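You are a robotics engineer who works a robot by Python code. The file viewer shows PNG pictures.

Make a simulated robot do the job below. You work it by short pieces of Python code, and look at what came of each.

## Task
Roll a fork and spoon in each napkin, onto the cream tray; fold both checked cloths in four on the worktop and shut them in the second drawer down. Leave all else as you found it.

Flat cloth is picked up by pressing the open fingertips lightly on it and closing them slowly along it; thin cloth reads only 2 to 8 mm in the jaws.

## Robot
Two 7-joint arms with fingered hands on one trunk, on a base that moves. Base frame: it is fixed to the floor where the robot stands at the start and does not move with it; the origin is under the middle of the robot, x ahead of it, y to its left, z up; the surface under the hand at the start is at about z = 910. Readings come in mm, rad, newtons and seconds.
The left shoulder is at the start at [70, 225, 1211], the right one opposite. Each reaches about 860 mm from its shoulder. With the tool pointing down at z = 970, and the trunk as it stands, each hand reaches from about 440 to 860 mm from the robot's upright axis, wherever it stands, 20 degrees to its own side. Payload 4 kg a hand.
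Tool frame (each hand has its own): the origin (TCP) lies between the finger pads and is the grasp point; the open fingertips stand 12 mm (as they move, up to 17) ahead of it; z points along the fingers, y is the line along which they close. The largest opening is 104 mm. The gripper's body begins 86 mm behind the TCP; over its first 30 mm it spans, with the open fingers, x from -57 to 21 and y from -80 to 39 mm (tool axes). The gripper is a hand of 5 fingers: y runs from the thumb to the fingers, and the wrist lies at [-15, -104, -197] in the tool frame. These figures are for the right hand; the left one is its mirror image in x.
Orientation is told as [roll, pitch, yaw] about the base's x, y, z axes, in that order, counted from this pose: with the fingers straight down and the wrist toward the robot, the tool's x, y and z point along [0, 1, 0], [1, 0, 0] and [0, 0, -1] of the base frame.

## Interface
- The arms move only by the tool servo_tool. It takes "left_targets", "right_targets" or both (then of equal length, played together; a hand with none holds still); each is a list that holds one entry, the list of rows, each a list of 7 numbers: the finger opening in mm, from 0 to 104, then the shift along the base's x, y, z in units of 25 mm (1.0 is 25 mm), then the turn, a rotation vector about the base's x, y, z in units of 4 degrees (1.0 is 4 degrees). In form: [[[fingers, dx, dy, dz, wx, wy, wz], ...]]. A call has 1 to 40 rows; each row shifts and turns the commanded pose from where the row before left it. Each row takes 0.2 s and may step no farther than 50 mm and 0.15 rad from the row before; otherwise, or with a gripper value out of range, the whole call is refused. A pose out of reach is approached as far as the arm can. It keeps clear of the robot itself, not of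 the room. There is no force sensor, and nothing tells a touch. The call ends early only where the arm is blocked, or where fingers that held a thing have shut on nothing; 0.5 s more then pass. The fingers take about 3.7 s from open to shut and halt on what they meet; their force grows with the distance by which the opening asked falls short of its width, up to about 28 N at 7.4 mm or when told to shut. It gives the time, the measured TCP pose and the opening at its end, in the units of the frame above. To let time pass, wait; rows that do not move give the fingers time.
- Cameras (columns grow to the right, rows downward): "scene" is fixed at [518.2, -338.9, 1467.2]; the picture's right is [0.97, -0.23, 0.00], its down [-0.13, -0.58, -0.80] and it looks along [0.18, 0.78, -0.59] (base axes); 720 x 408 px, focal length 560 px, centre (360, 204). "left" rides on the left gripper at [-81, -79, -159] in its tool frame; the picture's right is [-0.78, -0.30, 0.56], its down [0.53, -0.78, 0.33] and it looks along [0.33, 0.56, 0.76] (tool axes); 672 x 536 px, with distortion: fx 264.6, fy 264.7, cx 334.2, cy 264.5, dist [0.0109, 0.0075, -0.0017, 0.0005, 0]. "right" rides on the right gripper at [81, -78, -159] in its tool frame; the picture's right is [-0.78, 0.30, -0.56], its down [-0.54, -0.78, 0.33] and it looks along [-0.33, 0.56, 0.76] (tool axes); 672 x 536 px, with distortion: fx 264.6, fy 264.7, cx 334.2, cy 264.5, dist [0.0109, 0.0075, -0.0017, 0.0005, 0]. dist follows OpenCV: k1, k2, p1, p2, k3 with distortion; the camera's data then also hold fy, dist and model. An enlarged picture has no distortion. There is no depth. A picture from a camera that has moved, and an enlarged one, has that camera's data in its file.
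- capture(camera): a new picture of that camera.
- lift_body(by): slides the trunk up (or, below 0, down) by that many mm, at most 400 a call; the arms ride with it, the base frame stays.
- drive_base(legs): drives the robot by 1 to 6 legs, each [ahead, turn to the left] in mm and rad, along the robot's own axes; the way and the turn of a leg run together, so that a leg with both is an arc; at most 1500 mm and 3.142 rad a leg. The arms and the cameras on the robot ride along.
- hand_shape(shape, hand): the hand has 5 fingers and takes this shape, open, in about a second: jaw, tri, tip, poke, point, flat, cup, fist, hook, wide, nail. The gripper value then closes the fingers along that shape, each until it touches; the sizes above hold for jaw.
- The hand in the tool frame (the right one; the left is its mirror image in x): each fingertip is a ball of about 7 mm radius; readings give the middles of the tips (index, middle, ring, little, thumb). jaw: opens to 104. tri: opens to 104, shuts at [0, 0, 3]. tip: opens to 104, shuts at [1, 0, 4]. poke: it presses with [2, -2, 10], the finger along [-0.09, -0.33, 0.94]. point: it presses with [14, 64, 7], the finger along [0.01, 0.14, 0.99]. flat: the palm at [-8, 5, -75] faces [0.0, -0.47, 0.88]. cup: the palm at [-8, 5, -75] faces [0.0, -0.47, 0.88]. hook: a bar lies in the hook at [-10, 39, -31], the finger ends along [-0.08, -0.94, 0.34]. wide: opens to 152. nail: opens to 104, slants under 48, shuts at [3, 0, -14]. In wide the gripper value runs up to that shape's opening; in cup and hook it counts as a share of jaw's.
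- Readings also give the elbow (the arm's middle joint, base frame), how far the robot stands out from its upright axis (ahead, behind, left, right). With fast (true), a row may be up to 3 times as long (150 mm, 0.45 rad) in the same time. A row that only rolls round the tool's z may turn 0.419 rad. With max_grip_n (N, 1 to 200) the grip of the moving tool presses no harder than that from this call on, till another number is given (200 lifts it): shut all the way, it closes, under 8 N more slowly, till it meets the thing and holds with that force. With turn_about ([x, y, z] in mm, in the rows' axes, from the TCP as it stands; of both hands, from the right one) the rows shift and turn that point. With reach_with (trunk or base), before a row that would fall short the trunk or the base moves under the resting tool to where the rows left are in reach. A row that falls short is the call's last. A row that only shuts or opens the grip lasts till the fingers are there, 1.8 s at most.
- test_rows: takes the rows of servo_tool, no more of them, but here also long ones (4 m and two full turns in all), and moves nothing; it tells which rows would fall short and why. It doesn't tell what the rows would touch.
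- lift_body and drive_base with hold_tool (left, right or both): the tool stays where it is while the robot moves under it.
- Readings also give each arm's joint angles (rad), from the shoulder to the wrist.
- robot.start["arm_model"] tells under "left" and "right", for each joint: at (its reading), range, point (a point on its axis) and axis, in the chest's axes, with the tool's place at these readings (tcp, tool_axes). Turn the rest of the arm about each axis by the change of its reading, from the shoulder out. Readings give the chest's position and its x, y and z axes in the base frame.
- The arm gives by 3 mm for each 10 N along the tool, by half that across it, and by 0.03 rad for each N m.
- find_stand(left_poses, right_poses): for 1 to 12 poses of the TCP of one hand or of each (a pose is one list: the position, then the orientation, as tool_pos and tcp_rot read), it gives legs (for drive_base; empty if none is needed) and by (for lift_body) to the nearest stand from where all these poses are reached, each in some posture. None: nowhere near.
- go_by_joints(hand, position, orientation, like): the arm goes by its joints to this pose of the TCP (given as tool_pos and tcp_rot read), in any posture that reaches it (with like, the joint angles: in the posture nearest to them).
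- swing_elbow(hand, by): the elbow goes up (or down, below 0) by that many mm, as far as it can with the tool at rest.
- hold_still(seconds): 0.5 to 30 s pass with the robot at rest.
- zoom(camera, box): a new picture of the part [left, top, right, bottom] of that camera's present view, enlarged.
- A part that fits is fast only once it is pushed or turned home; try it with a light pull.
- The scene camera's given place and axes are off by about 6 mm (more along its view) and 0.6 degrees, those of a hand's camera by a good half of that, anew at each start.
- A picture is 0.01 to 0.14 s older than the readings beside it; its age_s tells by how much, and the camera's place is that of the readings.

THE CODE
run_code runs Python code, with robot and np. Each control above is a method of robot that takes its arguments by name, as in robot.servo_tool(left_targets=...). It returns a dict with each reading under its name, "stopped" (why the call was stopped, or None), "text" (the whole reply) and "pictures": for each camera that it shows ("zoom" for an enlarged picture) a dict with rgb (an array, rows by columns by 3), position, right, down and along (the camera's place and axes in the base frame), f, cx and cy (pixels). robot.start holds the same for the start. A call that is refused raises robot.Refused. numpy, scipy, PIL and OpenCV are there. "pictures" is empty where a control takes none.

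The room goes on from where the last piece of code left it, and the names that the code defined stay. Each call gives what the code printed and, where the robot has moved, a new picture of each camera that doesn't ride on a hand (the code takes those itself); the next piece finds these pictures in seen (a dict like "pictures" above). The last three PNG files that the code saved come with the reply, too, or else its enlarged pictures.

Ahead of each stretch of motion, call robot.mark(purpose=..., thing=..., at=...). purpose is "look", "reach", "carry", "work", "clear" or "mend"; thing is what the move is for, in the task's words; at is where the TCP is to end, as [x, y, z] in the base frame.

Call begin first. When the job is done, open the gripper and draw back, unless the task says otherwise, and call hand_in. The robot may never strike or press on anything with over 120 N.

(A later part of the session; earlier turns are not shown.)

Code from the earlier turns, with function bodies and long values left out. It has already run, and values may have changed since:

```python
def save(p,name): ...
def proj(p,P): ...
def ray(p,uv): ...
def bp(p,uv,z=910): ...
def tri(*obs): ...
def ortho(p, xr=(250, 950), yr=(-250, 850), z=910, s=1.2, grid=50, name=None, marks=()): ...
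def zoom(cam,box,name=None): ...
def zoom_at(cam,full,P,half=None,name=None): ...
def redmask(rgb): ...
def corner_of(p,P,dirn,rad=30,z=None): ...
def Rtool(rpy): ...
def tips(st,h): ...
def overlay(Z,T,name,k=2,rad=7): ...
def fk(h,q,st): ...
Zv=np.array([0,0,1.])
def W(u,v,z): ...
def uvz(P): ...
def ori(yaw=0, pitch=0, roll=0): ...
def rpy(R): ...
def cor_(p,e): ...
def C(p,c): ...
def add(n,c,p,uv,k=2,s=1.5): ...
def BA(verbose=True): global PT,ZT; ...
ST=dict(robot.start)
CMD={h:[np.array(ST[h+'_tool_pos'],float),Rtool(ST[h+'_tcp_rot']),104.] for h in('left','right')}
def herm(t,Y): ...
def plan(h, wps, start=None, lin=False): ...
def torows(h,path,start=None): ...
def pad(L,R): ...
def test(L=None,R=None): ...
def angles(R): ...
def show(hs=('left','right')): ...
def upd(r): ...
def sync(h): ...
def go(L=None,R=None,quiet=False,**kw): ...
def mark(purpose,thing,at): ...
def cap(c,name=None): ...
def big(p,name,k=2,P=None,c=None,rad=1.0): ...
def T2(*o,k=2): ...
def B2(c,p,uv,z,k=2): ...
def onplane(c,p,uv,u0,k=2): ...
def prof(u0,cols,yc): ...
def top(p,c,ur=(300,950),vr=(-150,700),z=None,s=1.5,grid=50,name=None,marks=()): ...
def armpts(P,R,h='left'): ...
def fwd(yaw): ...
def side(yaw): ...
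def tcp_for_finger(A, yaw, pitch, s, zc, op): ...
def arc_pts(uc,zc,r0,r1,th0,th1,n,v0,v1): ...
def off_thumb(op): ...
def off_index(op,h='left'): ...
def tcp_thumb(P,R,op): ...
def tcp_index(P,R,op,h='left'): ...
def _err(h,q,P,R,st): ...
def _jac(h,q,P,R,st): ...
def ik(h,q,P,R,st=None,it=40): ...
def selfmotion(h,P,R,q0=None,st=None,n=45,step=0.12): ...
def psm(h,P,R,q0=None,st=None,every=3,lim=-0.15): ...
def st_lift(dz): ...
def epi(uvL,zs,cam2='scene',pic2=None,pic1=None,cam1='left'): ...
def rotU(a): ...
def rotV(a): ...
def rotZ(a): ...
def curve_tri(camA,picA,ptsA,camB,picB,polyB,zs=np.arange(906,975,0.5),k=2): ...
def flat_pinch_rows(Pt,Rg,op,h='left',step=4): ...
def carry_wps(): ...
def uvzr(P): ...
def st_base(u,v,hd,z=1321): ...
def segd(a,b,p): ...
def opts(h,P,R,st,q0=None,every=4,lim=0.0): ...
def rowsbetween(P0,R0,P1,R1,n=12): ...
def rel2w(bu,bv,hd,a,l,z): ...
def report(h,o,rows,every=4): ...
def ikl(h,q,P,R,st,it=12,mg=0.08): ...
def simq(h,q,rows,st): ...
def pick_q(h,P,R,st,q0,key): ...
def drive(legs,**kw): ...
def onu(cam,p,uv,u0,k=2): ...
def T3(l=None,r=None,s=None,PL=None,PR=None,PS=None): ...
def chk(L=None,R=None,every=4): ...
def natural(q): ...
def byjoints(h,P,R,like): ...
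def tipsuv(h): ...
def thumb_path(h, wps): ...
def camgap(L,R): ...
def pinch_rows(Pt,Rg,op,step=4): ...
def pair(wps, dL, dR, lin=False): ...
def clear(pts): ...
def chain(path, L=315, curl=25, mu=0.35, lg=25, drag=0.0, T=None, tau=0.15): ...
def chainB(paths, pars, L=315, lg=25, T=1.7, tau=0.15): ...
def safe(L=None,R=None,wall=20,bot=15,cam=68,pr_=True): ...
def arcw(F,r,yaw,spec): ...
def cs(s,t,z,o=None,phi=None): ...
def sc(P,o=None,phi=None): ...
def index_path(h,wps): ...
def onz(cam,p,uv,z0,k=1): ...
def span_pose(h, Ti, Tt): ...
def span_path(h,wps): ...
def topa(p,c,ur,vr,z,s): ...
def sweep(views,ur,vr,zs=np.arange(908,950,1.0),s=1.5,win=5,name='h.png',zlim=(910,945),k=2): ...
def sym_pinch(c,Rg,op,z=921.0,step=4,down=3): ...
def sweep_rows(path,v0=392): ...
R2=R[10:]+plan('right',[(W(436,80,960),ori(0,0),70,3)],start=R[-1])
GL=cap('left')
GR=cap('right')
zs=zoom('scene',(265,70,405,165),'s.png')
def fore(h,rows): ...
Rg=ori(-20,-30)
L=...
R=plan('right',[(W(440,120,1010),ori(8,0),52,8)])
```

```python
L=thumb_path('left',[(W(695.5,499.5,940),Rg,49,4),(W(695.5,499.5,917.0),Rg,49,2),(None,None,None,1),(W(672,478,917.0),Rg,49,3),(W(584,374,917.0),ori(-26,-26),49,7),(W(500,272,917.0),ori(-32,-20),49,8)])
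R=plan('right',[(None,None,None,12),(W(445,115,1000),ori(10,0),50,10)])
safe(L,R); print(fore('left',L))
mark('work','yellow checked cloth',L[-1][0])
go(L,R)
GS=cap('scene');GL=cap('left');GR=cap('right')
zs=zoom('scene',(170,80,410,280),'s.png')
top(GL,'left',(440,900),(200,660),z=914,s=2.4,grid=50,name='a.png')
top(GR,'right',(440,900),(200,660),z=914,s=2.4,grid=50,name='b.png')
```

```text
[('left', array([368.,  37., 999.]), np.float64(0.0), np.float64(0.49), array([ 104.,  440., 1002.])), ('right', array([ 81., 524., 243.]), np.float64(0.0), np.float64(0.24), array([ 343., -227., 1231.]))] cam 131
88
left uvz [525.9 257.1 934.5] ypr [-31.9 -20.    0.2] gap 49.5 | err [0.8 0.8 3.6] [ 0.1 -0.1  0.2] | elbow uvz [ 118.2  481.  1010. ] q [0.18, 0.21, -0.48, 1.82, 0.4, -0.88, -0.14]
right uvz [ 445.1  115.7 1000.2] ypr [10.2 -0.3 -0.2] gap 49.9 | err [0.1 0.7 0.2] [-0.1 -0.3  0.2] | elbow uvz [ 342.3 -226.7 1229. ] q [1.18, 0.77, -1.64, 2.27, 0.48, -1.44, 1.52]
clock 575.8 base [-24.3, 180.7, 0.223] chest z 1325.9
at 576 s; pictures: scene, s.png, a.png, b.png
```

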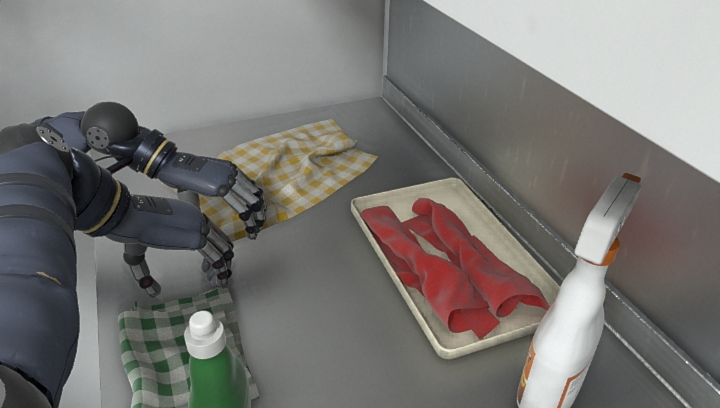

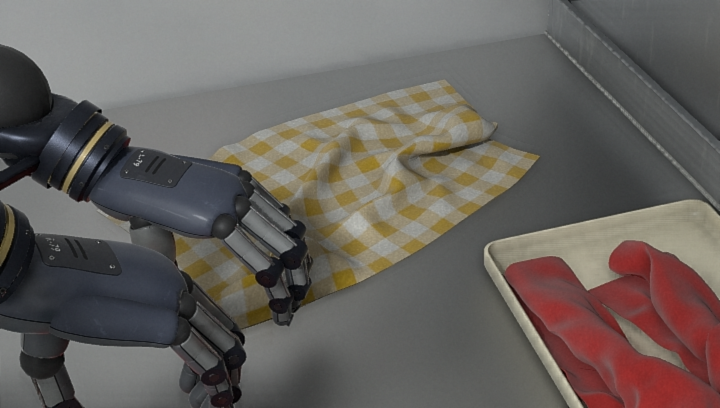

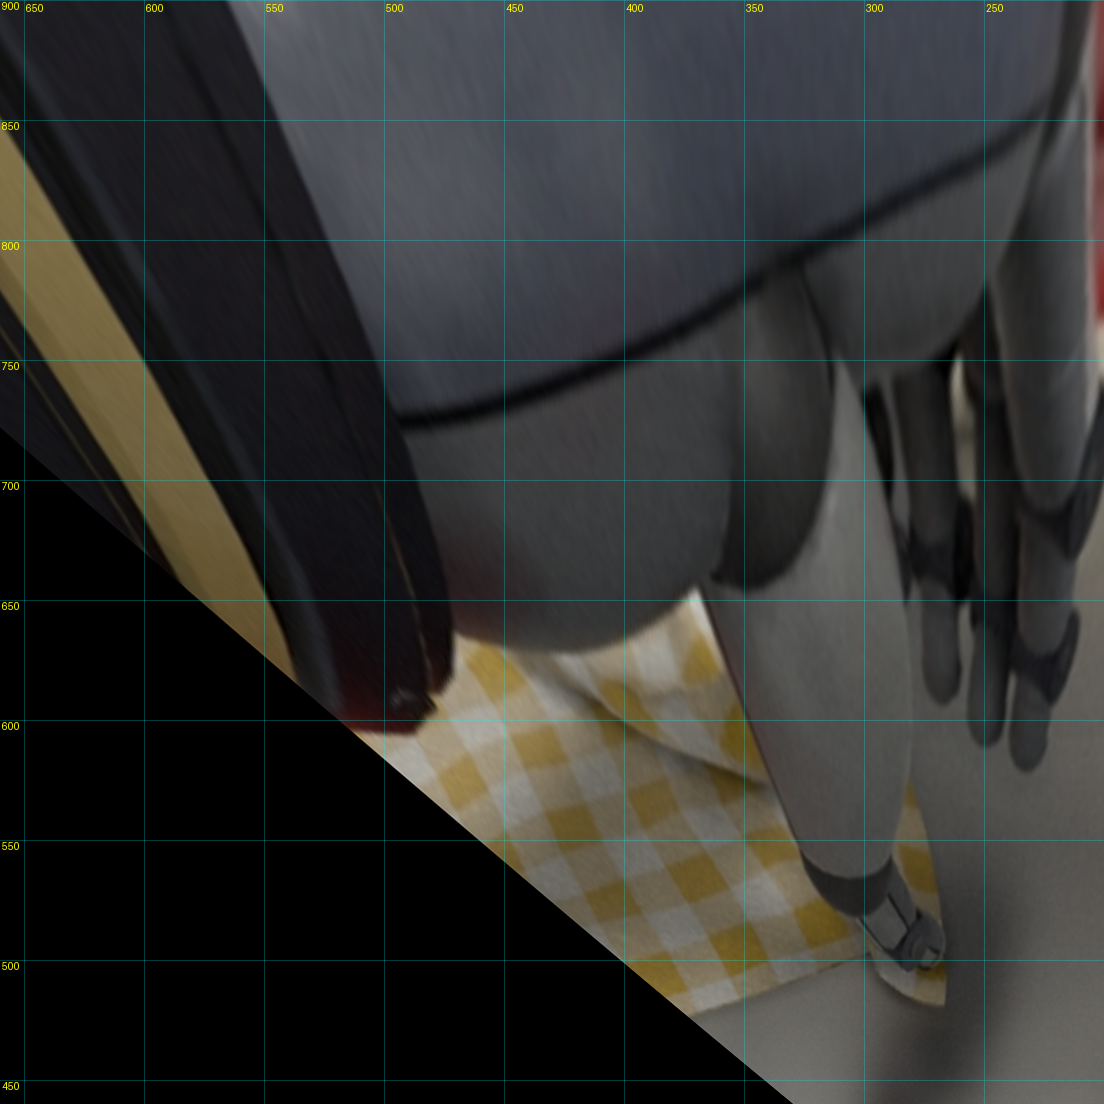

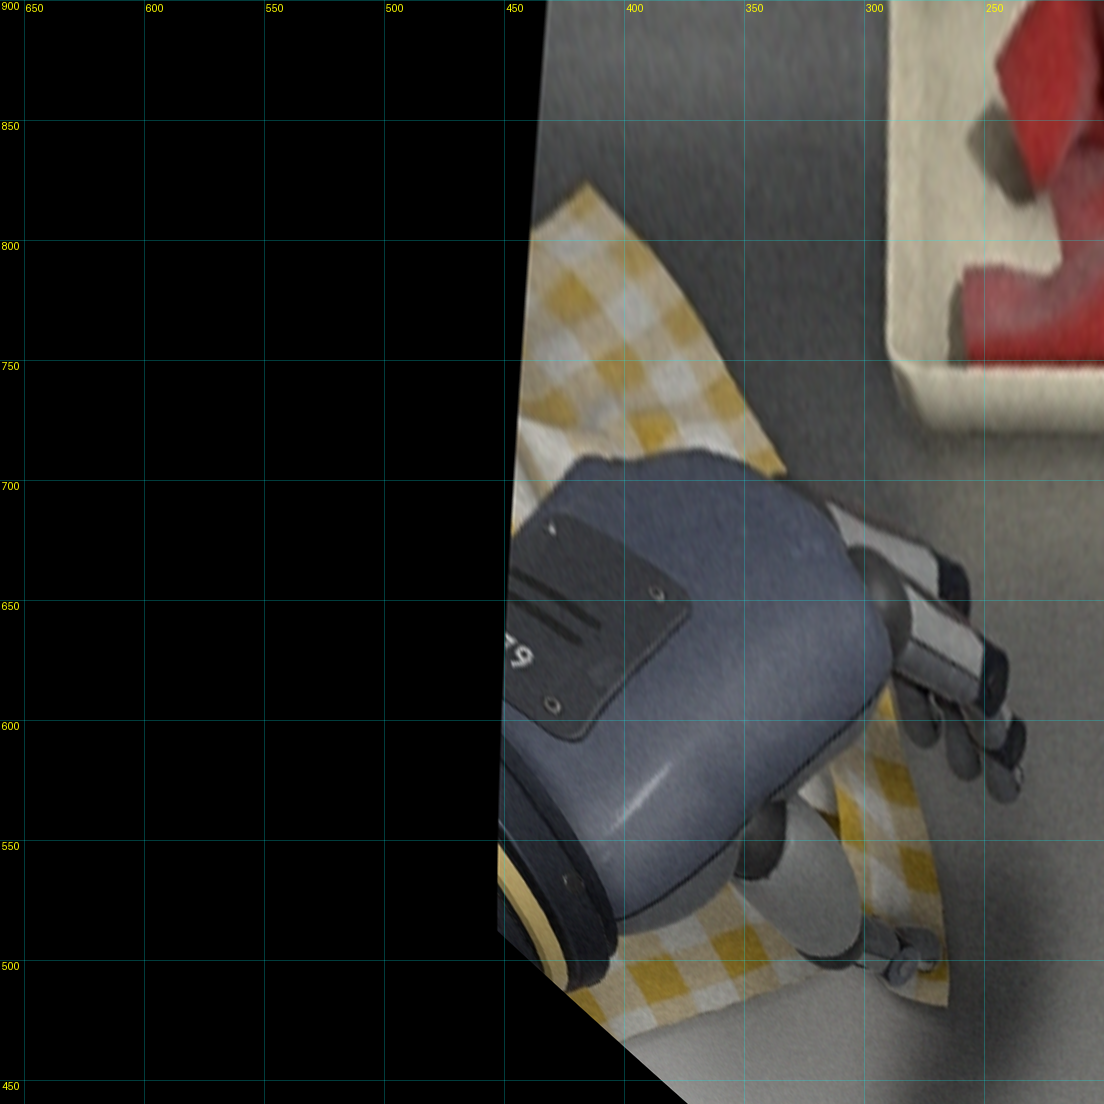

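```python
top(zs,'scene',(380,900),(220,660),z=913,s=2.4,grid=50,name='a.png')
z2=zoom('scene',(270,100,390,200),'s.png')
big(GL,'l.png',2)
```

```text
at 576 s; pictures: a.png, s.png, l.png
```

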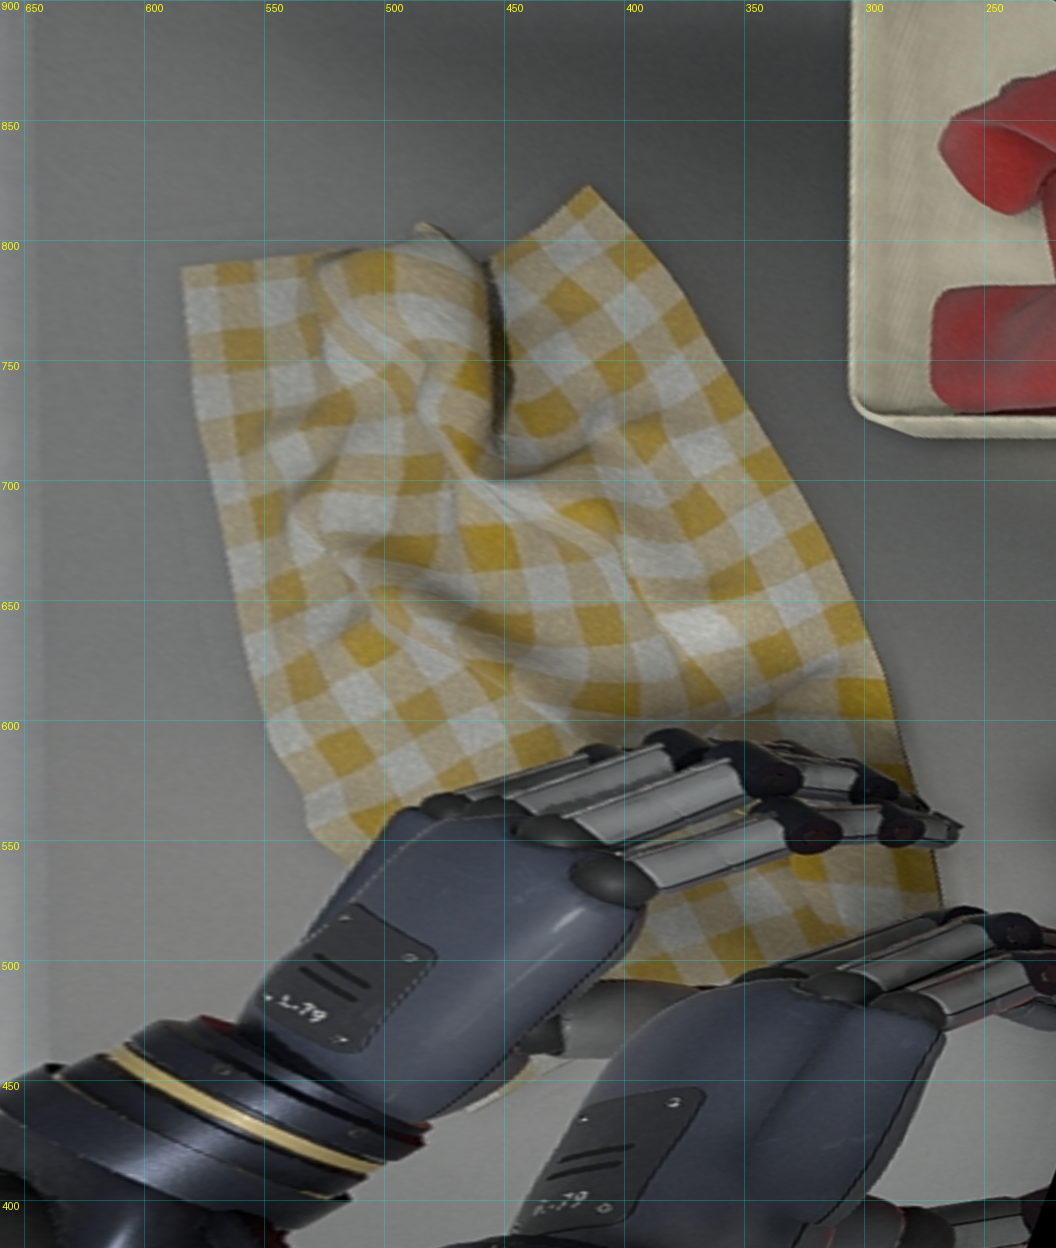

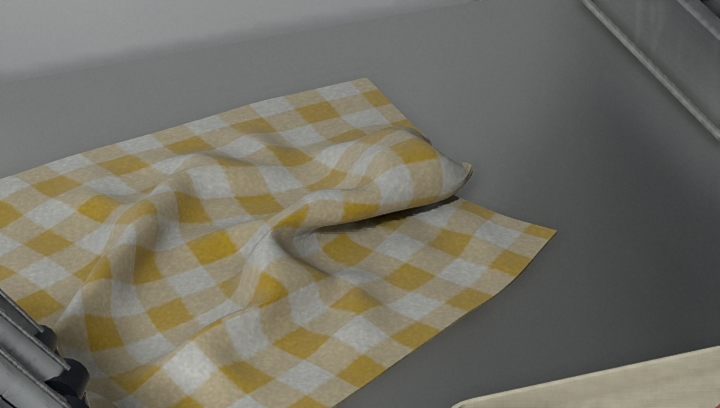

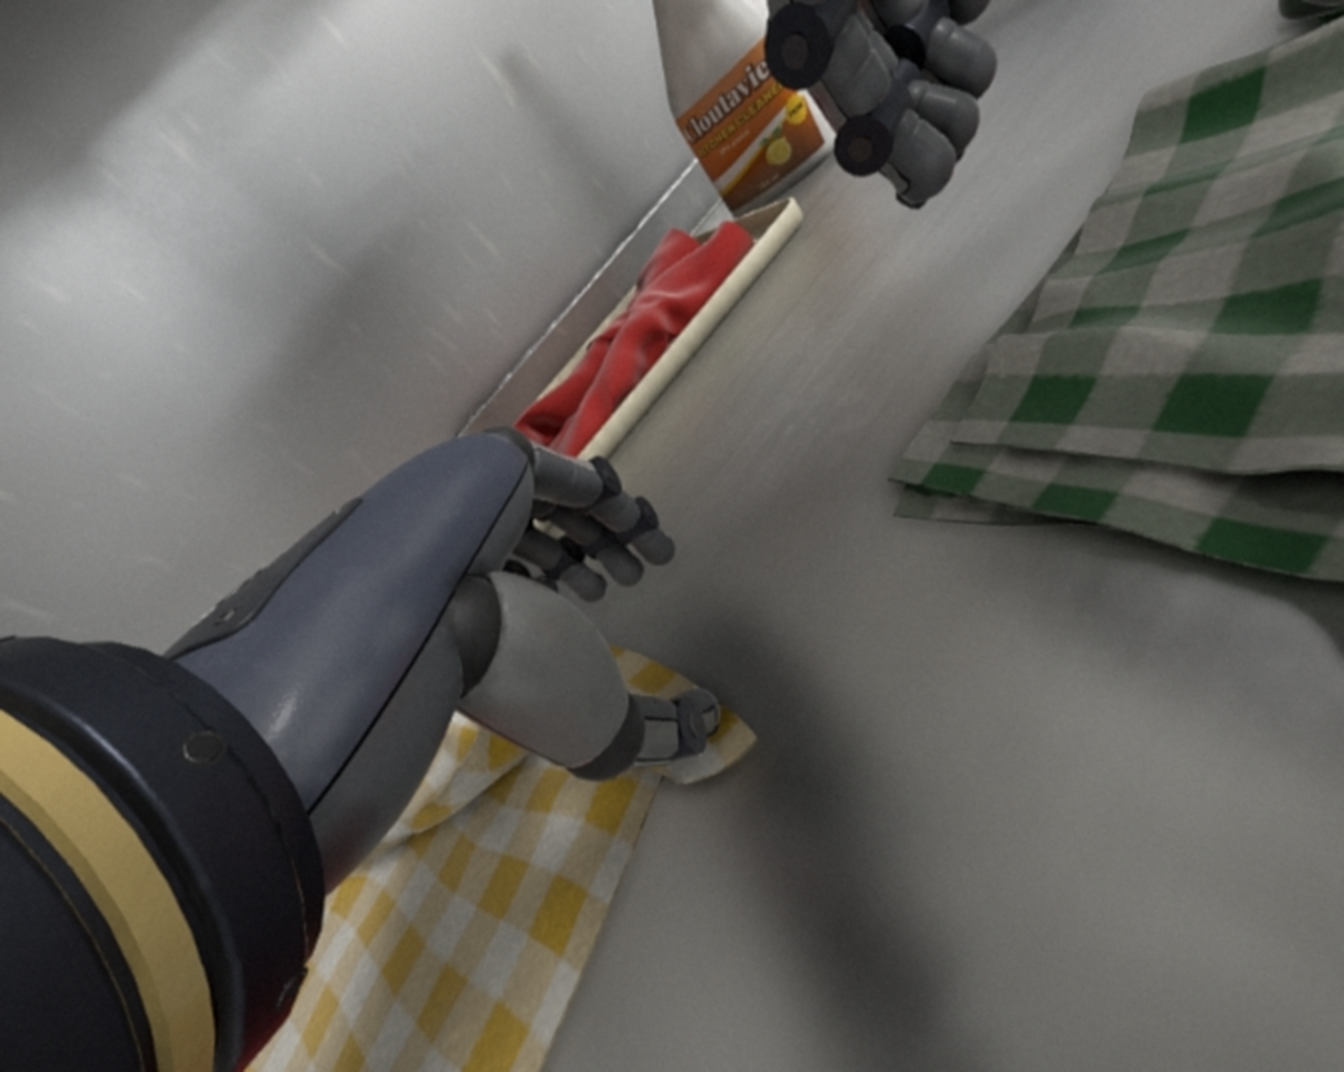

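```python
L=plan('left',[(CMD['left'][0]+Zv*30,None,50,2),(W(560,400,1000),ori(-12,-8),56,6),(W(607,532,985),ori(8,0),58,7)])
R=plan('right',[(None,None,None,5),(W(540,190,1005),ori(20,0),56,6),(W(652,330,985),ori(30,0),58,7)])
chk(L,R,3); a,b=pad(L,R); print(camgap(a,b))
```

```text
left
  tcp [527. 264. 971.] elb [ 130.  483. 1013.] wr [ 394.  361. 1122.] q [ 0.2  0.2 -0.5  1.9  0.4 -1.  -0.1] m 0.61 j2 e 0.000 gaps [378. 107. 999.]
  tcp [546. 344. 994.] elb [ 153.  501. 1025.] wr [ 415.  408. 1164.] q [ 0.3  0.3 -0.3  1.9  0.4 -1.2  0. ] m 0.60 j4 e 0.000 gaps [430.  89. 999.]
  tcp [567. 423. 999.] elb [ 176.  518. 1040.] wr [ 445.  457. 1183.] q [ 0.4  0.3 -0.2  1.8  0.4 -1.4  0.1] m 0.65 j6 e 0.000 gaps [481.  72. 999.]
  tcp [593. 496. 991.] elb [ 199.  530. 1056.] wr [ 481.  507. 1184.] q [ 0.5  0.3 -0.2  1.6  0.3 -1.4  0.1] m 0.63 j6 e 0.000 gaps [528.  60. 999.]
  tcp [607. 532. 985.] elb [ 213.  536. 1067.] wr [ 501.  532. 1182.] q [ 0.5  0.3 -0.1  1.5  0.3 -1.4  0.2] m 0.63 j6 e 0.000 gaps [549.  54. 999.]
right
  tcp [ 445.  115. 1000.] elb [ 341. -227. 1229.] wr [ 345.   82. 1197.] q [ 1.2  0.8 -1.6  2.3  0.5 -1.4  1.5] m 0.24 j4 e 0.000 gaps [ 84. 524. 261.]
  tcp [ 450.  118. 1000.] elb [ 344. -224. 1230.] wr [ 350.   85. 1198.] q [ 1.2  0.8 -1.6  2.3  0.5 -1.4  1.5] m 0.26 j4 e 0.000 gaps [ 82. 521. 262.]
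  tcp [ 501.  157. 1004.] elb [ 367. -193. 1236.] wr [ 405.  114. 1201.] q [ 1.2  0.7 -1.6  2.   0.6 -1.3  1.3] m 0.47 j4 e 0.000 gaps [ 64. 492. 268.]
  tcp [ 558.  209. 1004.] elb [ 391. -142. 1240.] wr [ 466.  157. 1201.] q [ 1.3  0.5 -1.6  1.8  0.7 -1.2  1.2] m 0.75 j4 e 0.000 gaps [ 57. 449. 272.]
  tcp [620. 286. 993.] elb [ 409.  -55. 1238.] wr [ 534.  225. 1190.] q [ 1.3  0.2 -1.6  1.3  0.8 -1.   0.9] m 0.62 j2 e 0.000 gaps [ 58. 381. 270.]
  tcp [652. 330. 985.] elb [ 407.    5. 1237.] wr [ 569.  265. 1182.] q [ 1.3  0.  -1.6  1.   0.9 -0.9  0.7] m 0.44 j2 e 0.000 gaps [ 85. 341. 269.]
79.74138236830589
at 576 s; pictures: none, as the robot has not moved
```

```python
safe(L,R)
mark('reach','yellow checked cloth',W(607,532,921))
go(L,R)
GS=cap('scene');GL=cap('left');GR=cap('right')
zs=zoom('scene',(160,80,400,280),'s.png')
top(GL,'left',(380,900),(220,660),z=913,s=2.4,grid=50,name='a.png')
top(GR,'right',(380,900),(220,660),z=913,s=2.4,grid=50,name='b.png')
```

```text
[('left', array([370.,  54., 999.]), np.float64(0.0), np.float64(0.59), array([ 213.,  536., 1067.])), ('right', array([ 55., 341., 261.]), np.float64(0.0), np.float64(0.24), array([ 407.,    5., 1237.]))] cam 80
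left uvz [607.  532.5 984.9] ypr [ 7.9 -0.1  0.3] gap 57.3 | err [ 0.   0.5 -0.1] [ 0.3 -0.  -0.1] | elbow uvz [ 212.2  538.7 1068. ] q [0.53, 0.34, -0.16, 1.53, 0.3, -1.37, 0.17]
right uvz [652.7 331.2 984.8] ypr [30.2  0.1 -0.2] gap 56.8 | err [ 0.7  1.2 -0.2] [-0.3 -0.   0.2] | elbow uvz [ 406.1    7.2 1234. ] q [1.29, 0.03, -1.56, 0.99, 0.92, -0.89, 0.72]
clock 579.9 base [-24.3, 180.7, 0.223] chest z 1326.6
at 580 s; pictures: scene, s.png, a.png, b.png
```

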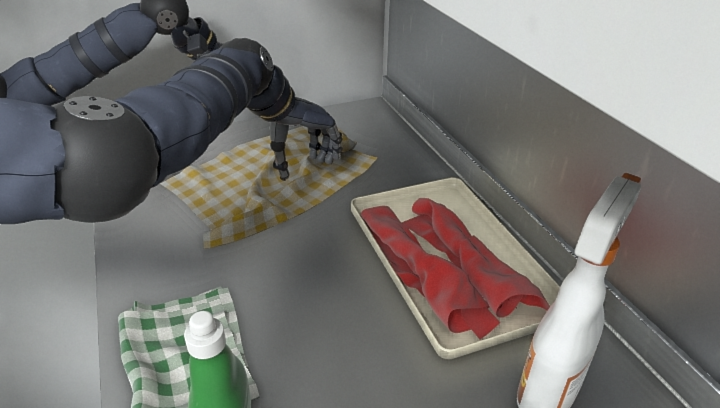

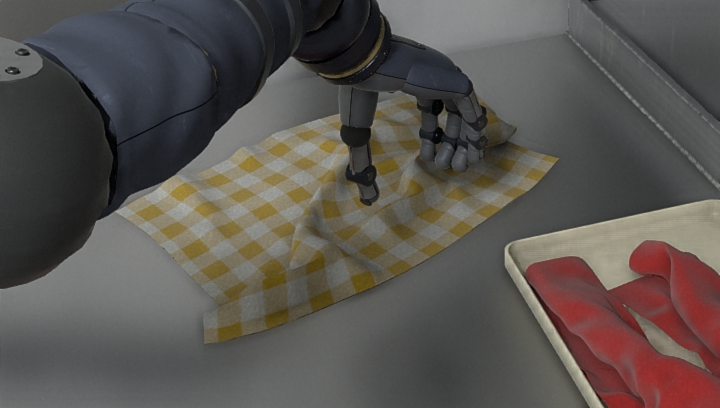

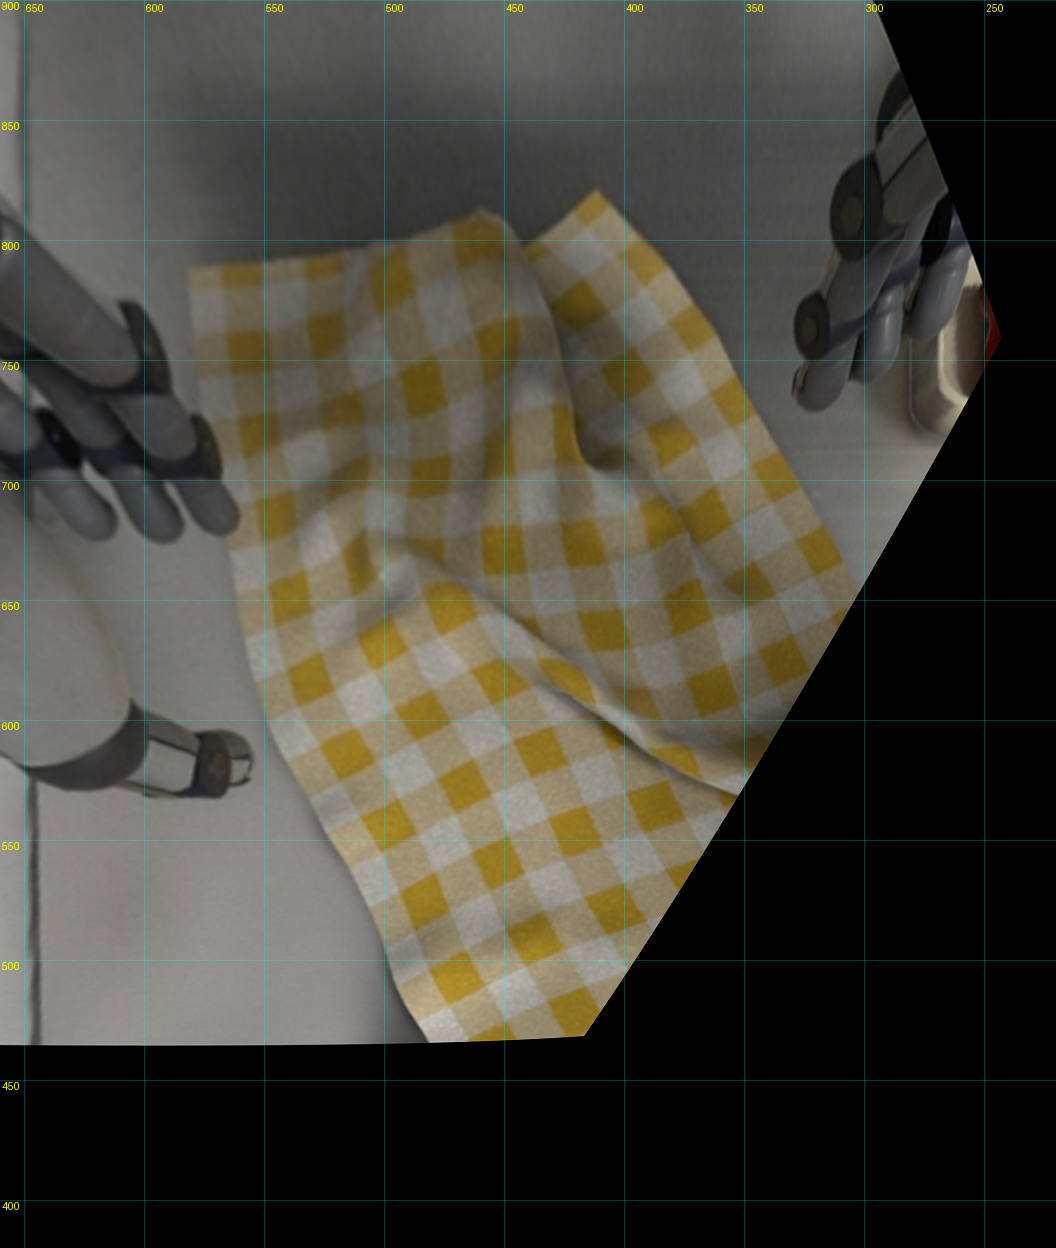

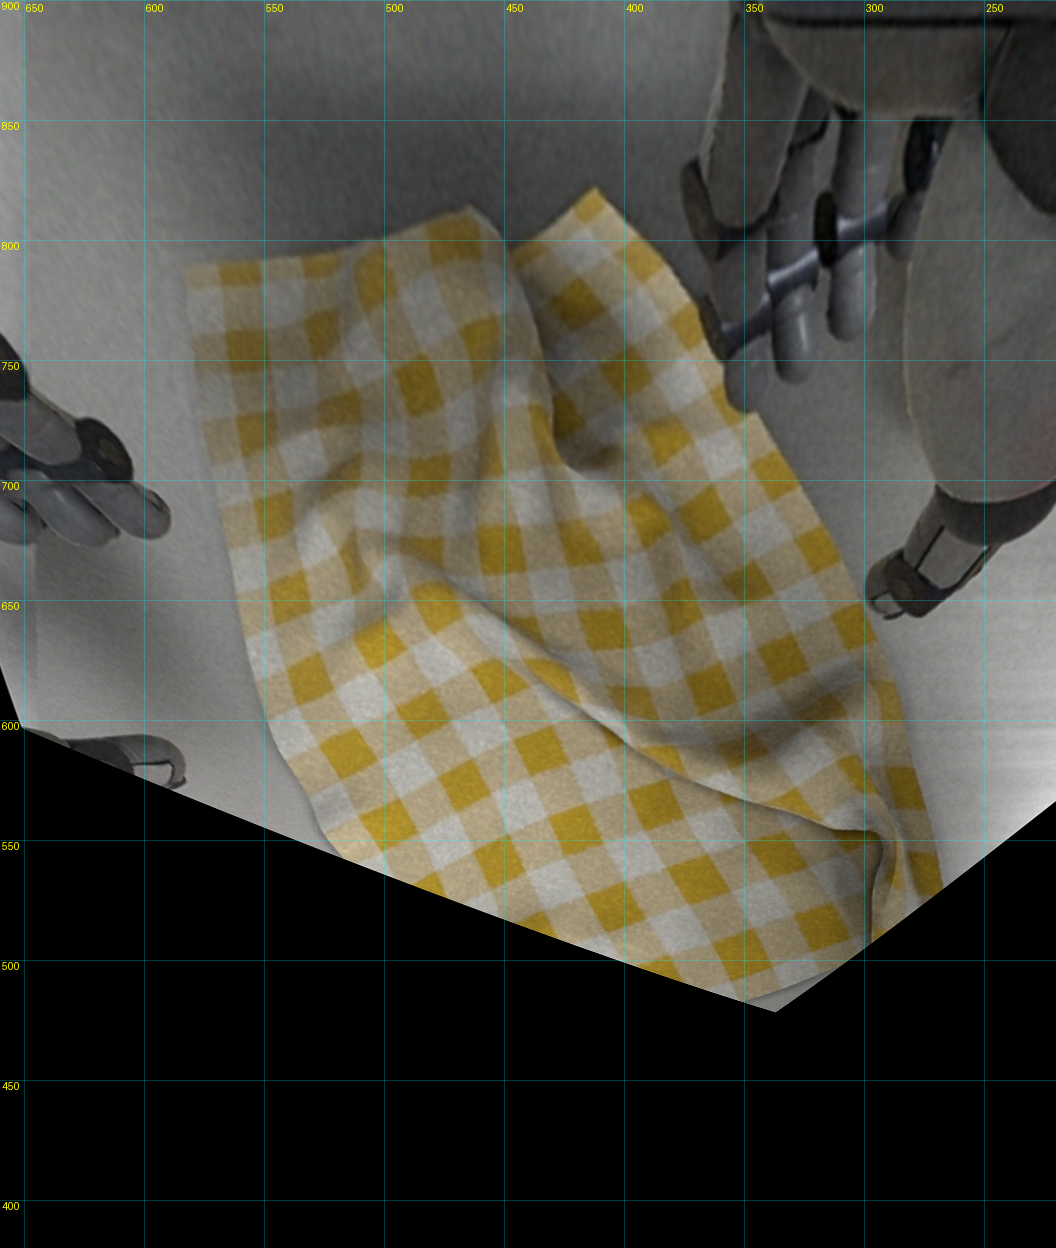

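```python
cL=(607.5,529); cR=(656.5,324.5)
RL=ori(12,-0.5); RR=ori(31,-0.3)
L=plan('left',[(W(*cL,920.2),RL,60,5),(None,None,None,1)])+sym_pinch(cL,RL,60,920.2)
R=plan('right',[(W(*cR,920.4),RR,60,5),(None,None,None,1)])+sym_pinch(cR,RR,60,920.4)
safe(L,R)
mark('work','yellow checked cloth',W(*cL,921))
go(L,R,max_grip_n=12)
GS=cap('scene');GL=cap('left');GR=cap('right')
zs=zoom('scene',(160,80,400,280),'s.png')
top(GL,'left',(420,860),(220,660),z=913,s=2.4,grid=50,name='a.png')
top(GR,'right',(420,860),(220,660),z=913,s=2.4,grid=50,name='b.png')
```

```text
[('left', array([530.,  53., 999.]), np.float64(0.0), np.float64(0.65), array([ 197.,  523., 1053.])), ('right', array([ 78., 342., 235.]), np.float64(0.0), np.float64(0.39), array([ 394.,   18., 1204.]))] cam 80
left uvz [607.2 528.8 922.8] ypr [11.9 -0.4  0.3] gap 13.1 | err [-0.3 -0.2 -0.7] [ 0.2  0.2 -0.1] | elbow uvz [ 197.   522.4 1052. ] q [0.46, 0.3, -0.17, 1.44, 0.2, -1.22, 0.24]
right uvz [657.  325.5 923.3] ypr [31.2 -0.6 -0.2] gap 8.3 | err [ 0.5  1.  -0.4] [-0.  -0.4  0.2] | elbow uvz [ 394.5   18.7 1204. ] q [1.19, -0.01, -1.59, 0.85, 0.88, -0.75, 0.66]
clock 587.4 base [-24.3, 180.7, 0.223] chest z 1326.2
at 588 s; pictures: scene, s.png, a.png, b.png
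```

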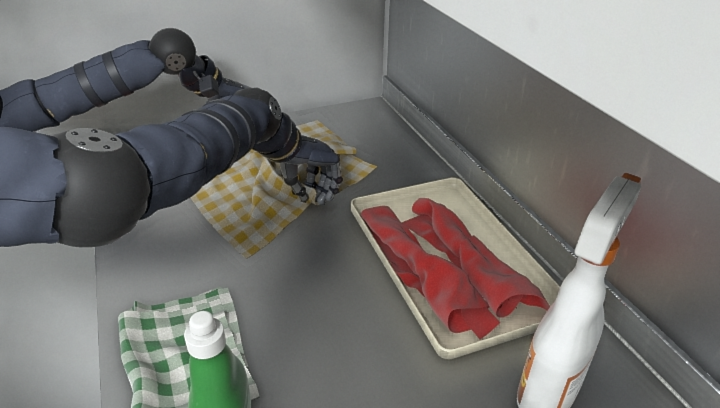

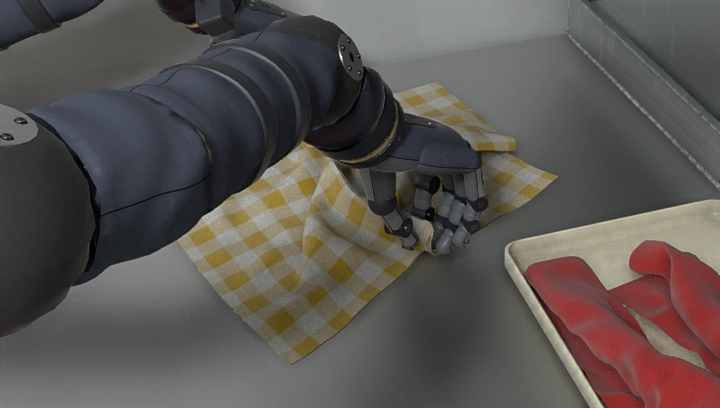

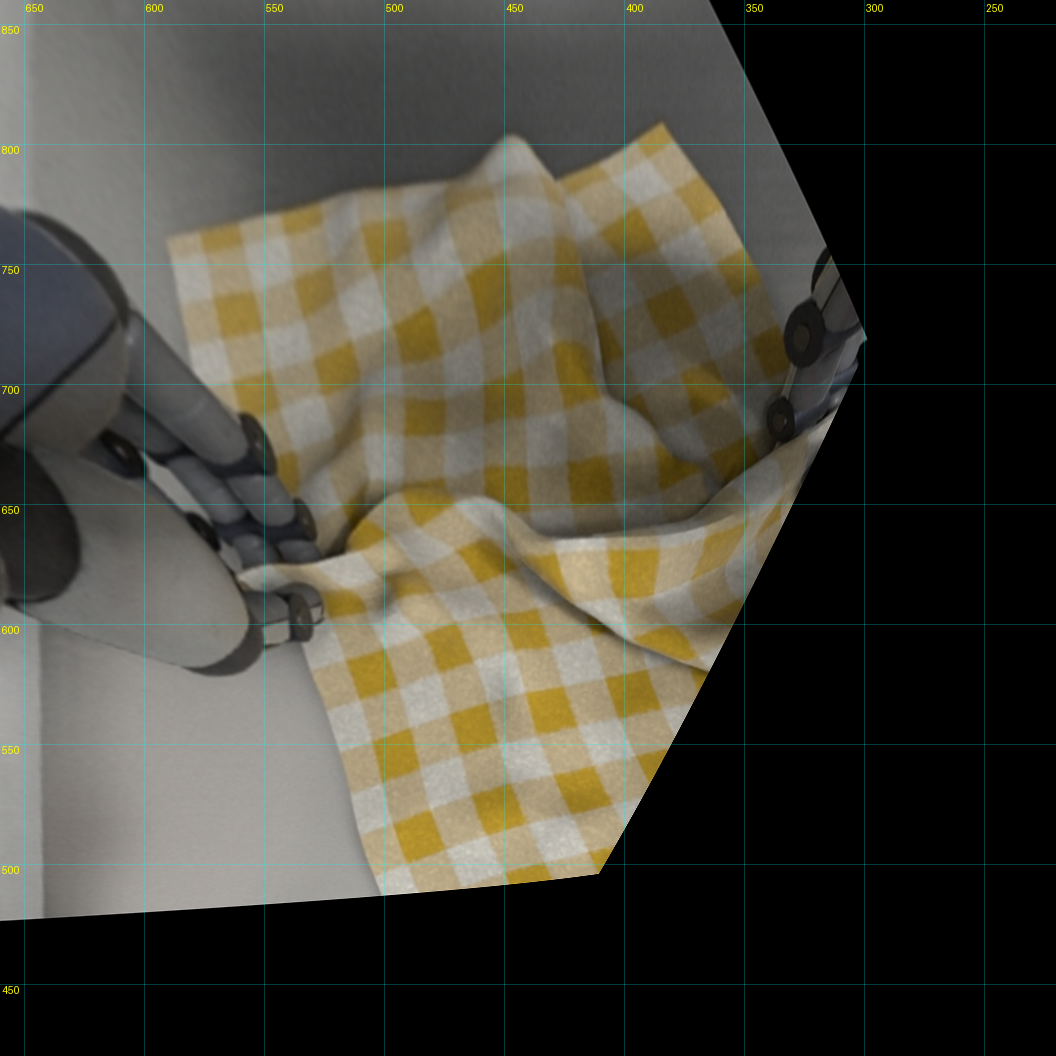

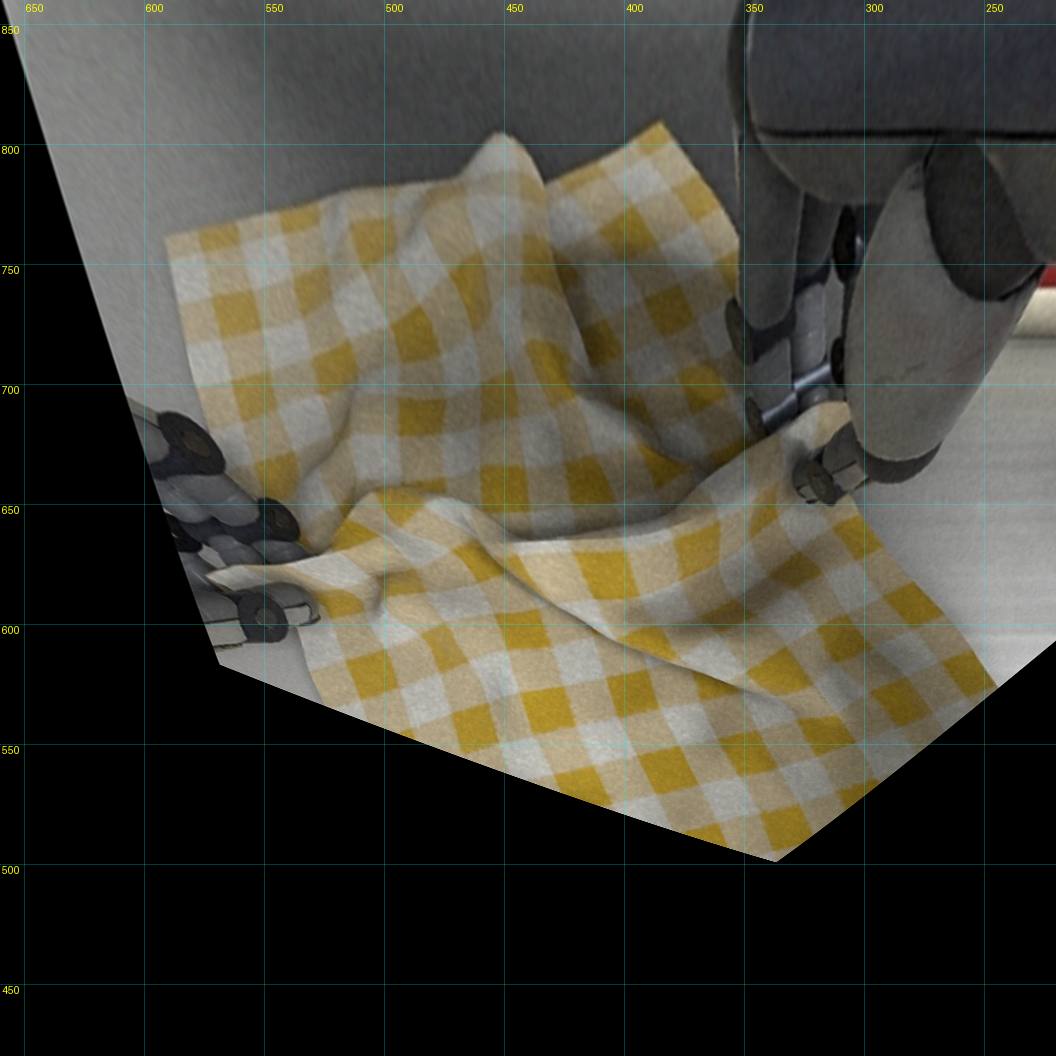

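```python
L,R=pair([(632,427,932,13.5,0,211,3),(632,425,985,11,0,222,4),(630,420,1096,7,0,230,6)],-3,6)
safe(L,R); chk(L,R,4)
mark('work','yellow checked cloth',L[-1][0])
go(L[:3],R[:3])
print(ST['left_gap'] if 'left_gap' in ST else '')
```

```text
Traceback (most recent call last):
  File "code260", line 2, in <module>
    safe(L,R); chk(L,R,4)
    ~~~~^^^^^
  File "code206", line 9, in safe
    cg=camgap(a or [CMD['left']]*n,b or [CMD['right']]*n); assert cg>=cam,cg
                                                                  ^^^^^^^
AssertionError: 61.910854732008545
at 588 s; pictures: none, as the robot has not moved
```

```python
def pair2(wps,lin=False):
    # wps: (u,v,z,phi,spacing,yawL,yawR,pitch,rows)
    wl=[];wr=[]
    for u,v,z,ph,s,yl,yr,pt,n in wps:
        a=np.radians(ph); d=np.array([-np.sin(a),np.cos(a)])*s/2
        wl.append((W(u+d[0],v+d[1],z),ori(yl,pt),0,n)); wr.append((W(u-d[0],v-d[1],z),ori(yr,pt),0,n))
    return plan('left',wl,lin=lin),plan('right',wr,lin=lin)
L,R=pair2([(632,427,931,13.5,211,12,31,0,3),(632,425,985,11,222,8,23,0,4),(630,420,1096,7,230,4,13,0,6)])
safe(L,R); chk(L,R,4)
mark('work','yellow checked cloth',L[-1][0])
go(L,R)
GS=cap('scene');GL=cap('left');GR=cap('right')
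zs=zoom('scene',(200,40,440,260),'s.png');big(GL,'l.png',2);big(GR,'r.png',2)
```

```text
[('left', array([531.,  38., 999.]), np.float64(0.0), np.float64(0.4), array([ 259.,  552., 1112.])), ('right', array([ 75., 338., 237.]), np.float64(0.0), np.float64(0.39), array([ 419.,  -16., 1288.]))] cam 80
left
  tcp [608. 530. 939.] elb [ 202.  526. 1056.] wr [ 502.  524. 1136.] q [ 0.5  0.3 -0.2  1.5  0.2 -1.3  0.2] m 0.71 j2 e 0.000 gaps [535.  64. 999.]
  tcp [ 612.  534. 1004.] elb [ 222.  541. 1076.] wr [ 506.  536. 1201.] q [ 0.6  0.3 -0.2  1.5  0.3 -1.4  0.2] m 0.60 j6 e 0.000 gaps [556.  49. 999.]
  tcp [ 616.  534. 1090.] elb [ 256.  551. 1109.] wr [ 510.  542. 1287.] q [ 0.7  0.4 -0.1  1.6  0.4 -1.6  0.1] m 0.41 j6 e 0.000 gaps [574.  39. 999.]
  tcp [ 616.  534. 1096.] elb [ 259.  552. 1112.] wr [ 511.  542. 1293.] q [ 0.7  0.4 -0.1  1.6  0.4 -1.6  0.1] m 0.40 j6 e 0.000 gaps [574.  38. 999.]
right
  tcp [656. 323. 939.] elb [ 398.   13. 1211.] wr [ 573.  258. 1136.] q [ 1.2  0.  -1.6  0.9  0.9 -0.8  0.7] m 0.41 j2 e 0.000 gaps [ 77. 348. 243.]
  tcp [ 652.  314. 1004.] elb [ 410.   -7. 1242.] wr [ 560.  263. 1201.] q [ 1.3  0.1 -1.6  1.1  0.8 -1.   0.9] m 0.47 j2 e 0.000 gaps [ 81. 343. 274.]
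  tcp [ 645.  306. 1090.] elb [ 419.  -16. 1285.] wr [ 547.  267. 1287.] q [ 1.4  0.1 -1.5  1.2  0.9 -1.2  1.1] m 0.50 j2 e 0.000 gaps [110. 339. 317.]
  tcp [ 644.  306. 1096.] elb [ 419.  -16. 1288.] wr [ 546.  268. 1293.] q [ 1.4  0.1 -1.5  1.2  0.9 -1.3  1.1] m 0.50 j2 e 0.000 gaps [112. 338. 320.]
left uvz [ 615.5  534.5 1095.9] ypr [4.2 0.  0.1] gap 13.1 | err [-0.4  0.3 -0.1] [0.1 0.  0.2] | elbow uvz [ 258.2  552.  1111. ] q [0.74, 0.37, -0.15, 1.57, 0.39, -1.61, 0.12]
right uvz [ 644.9  307.2 1095.9] ypr [13.4 -0.1 -0.4] gap 6.4 | err [ 0.9  1.3 -0.1] [-0.3 -0.2  0.4] | elbow uvz [ 419.5  -14.7 1291. ] q [1.46, 0.1, -1.5, 1.22, 0.89, -1.25, 1.07]
clock 590.8 base [-24.3, 180.7, 0.223] chest z 1325.2
at 591 s; pictures: scene, s.png, l.png, r.png
```

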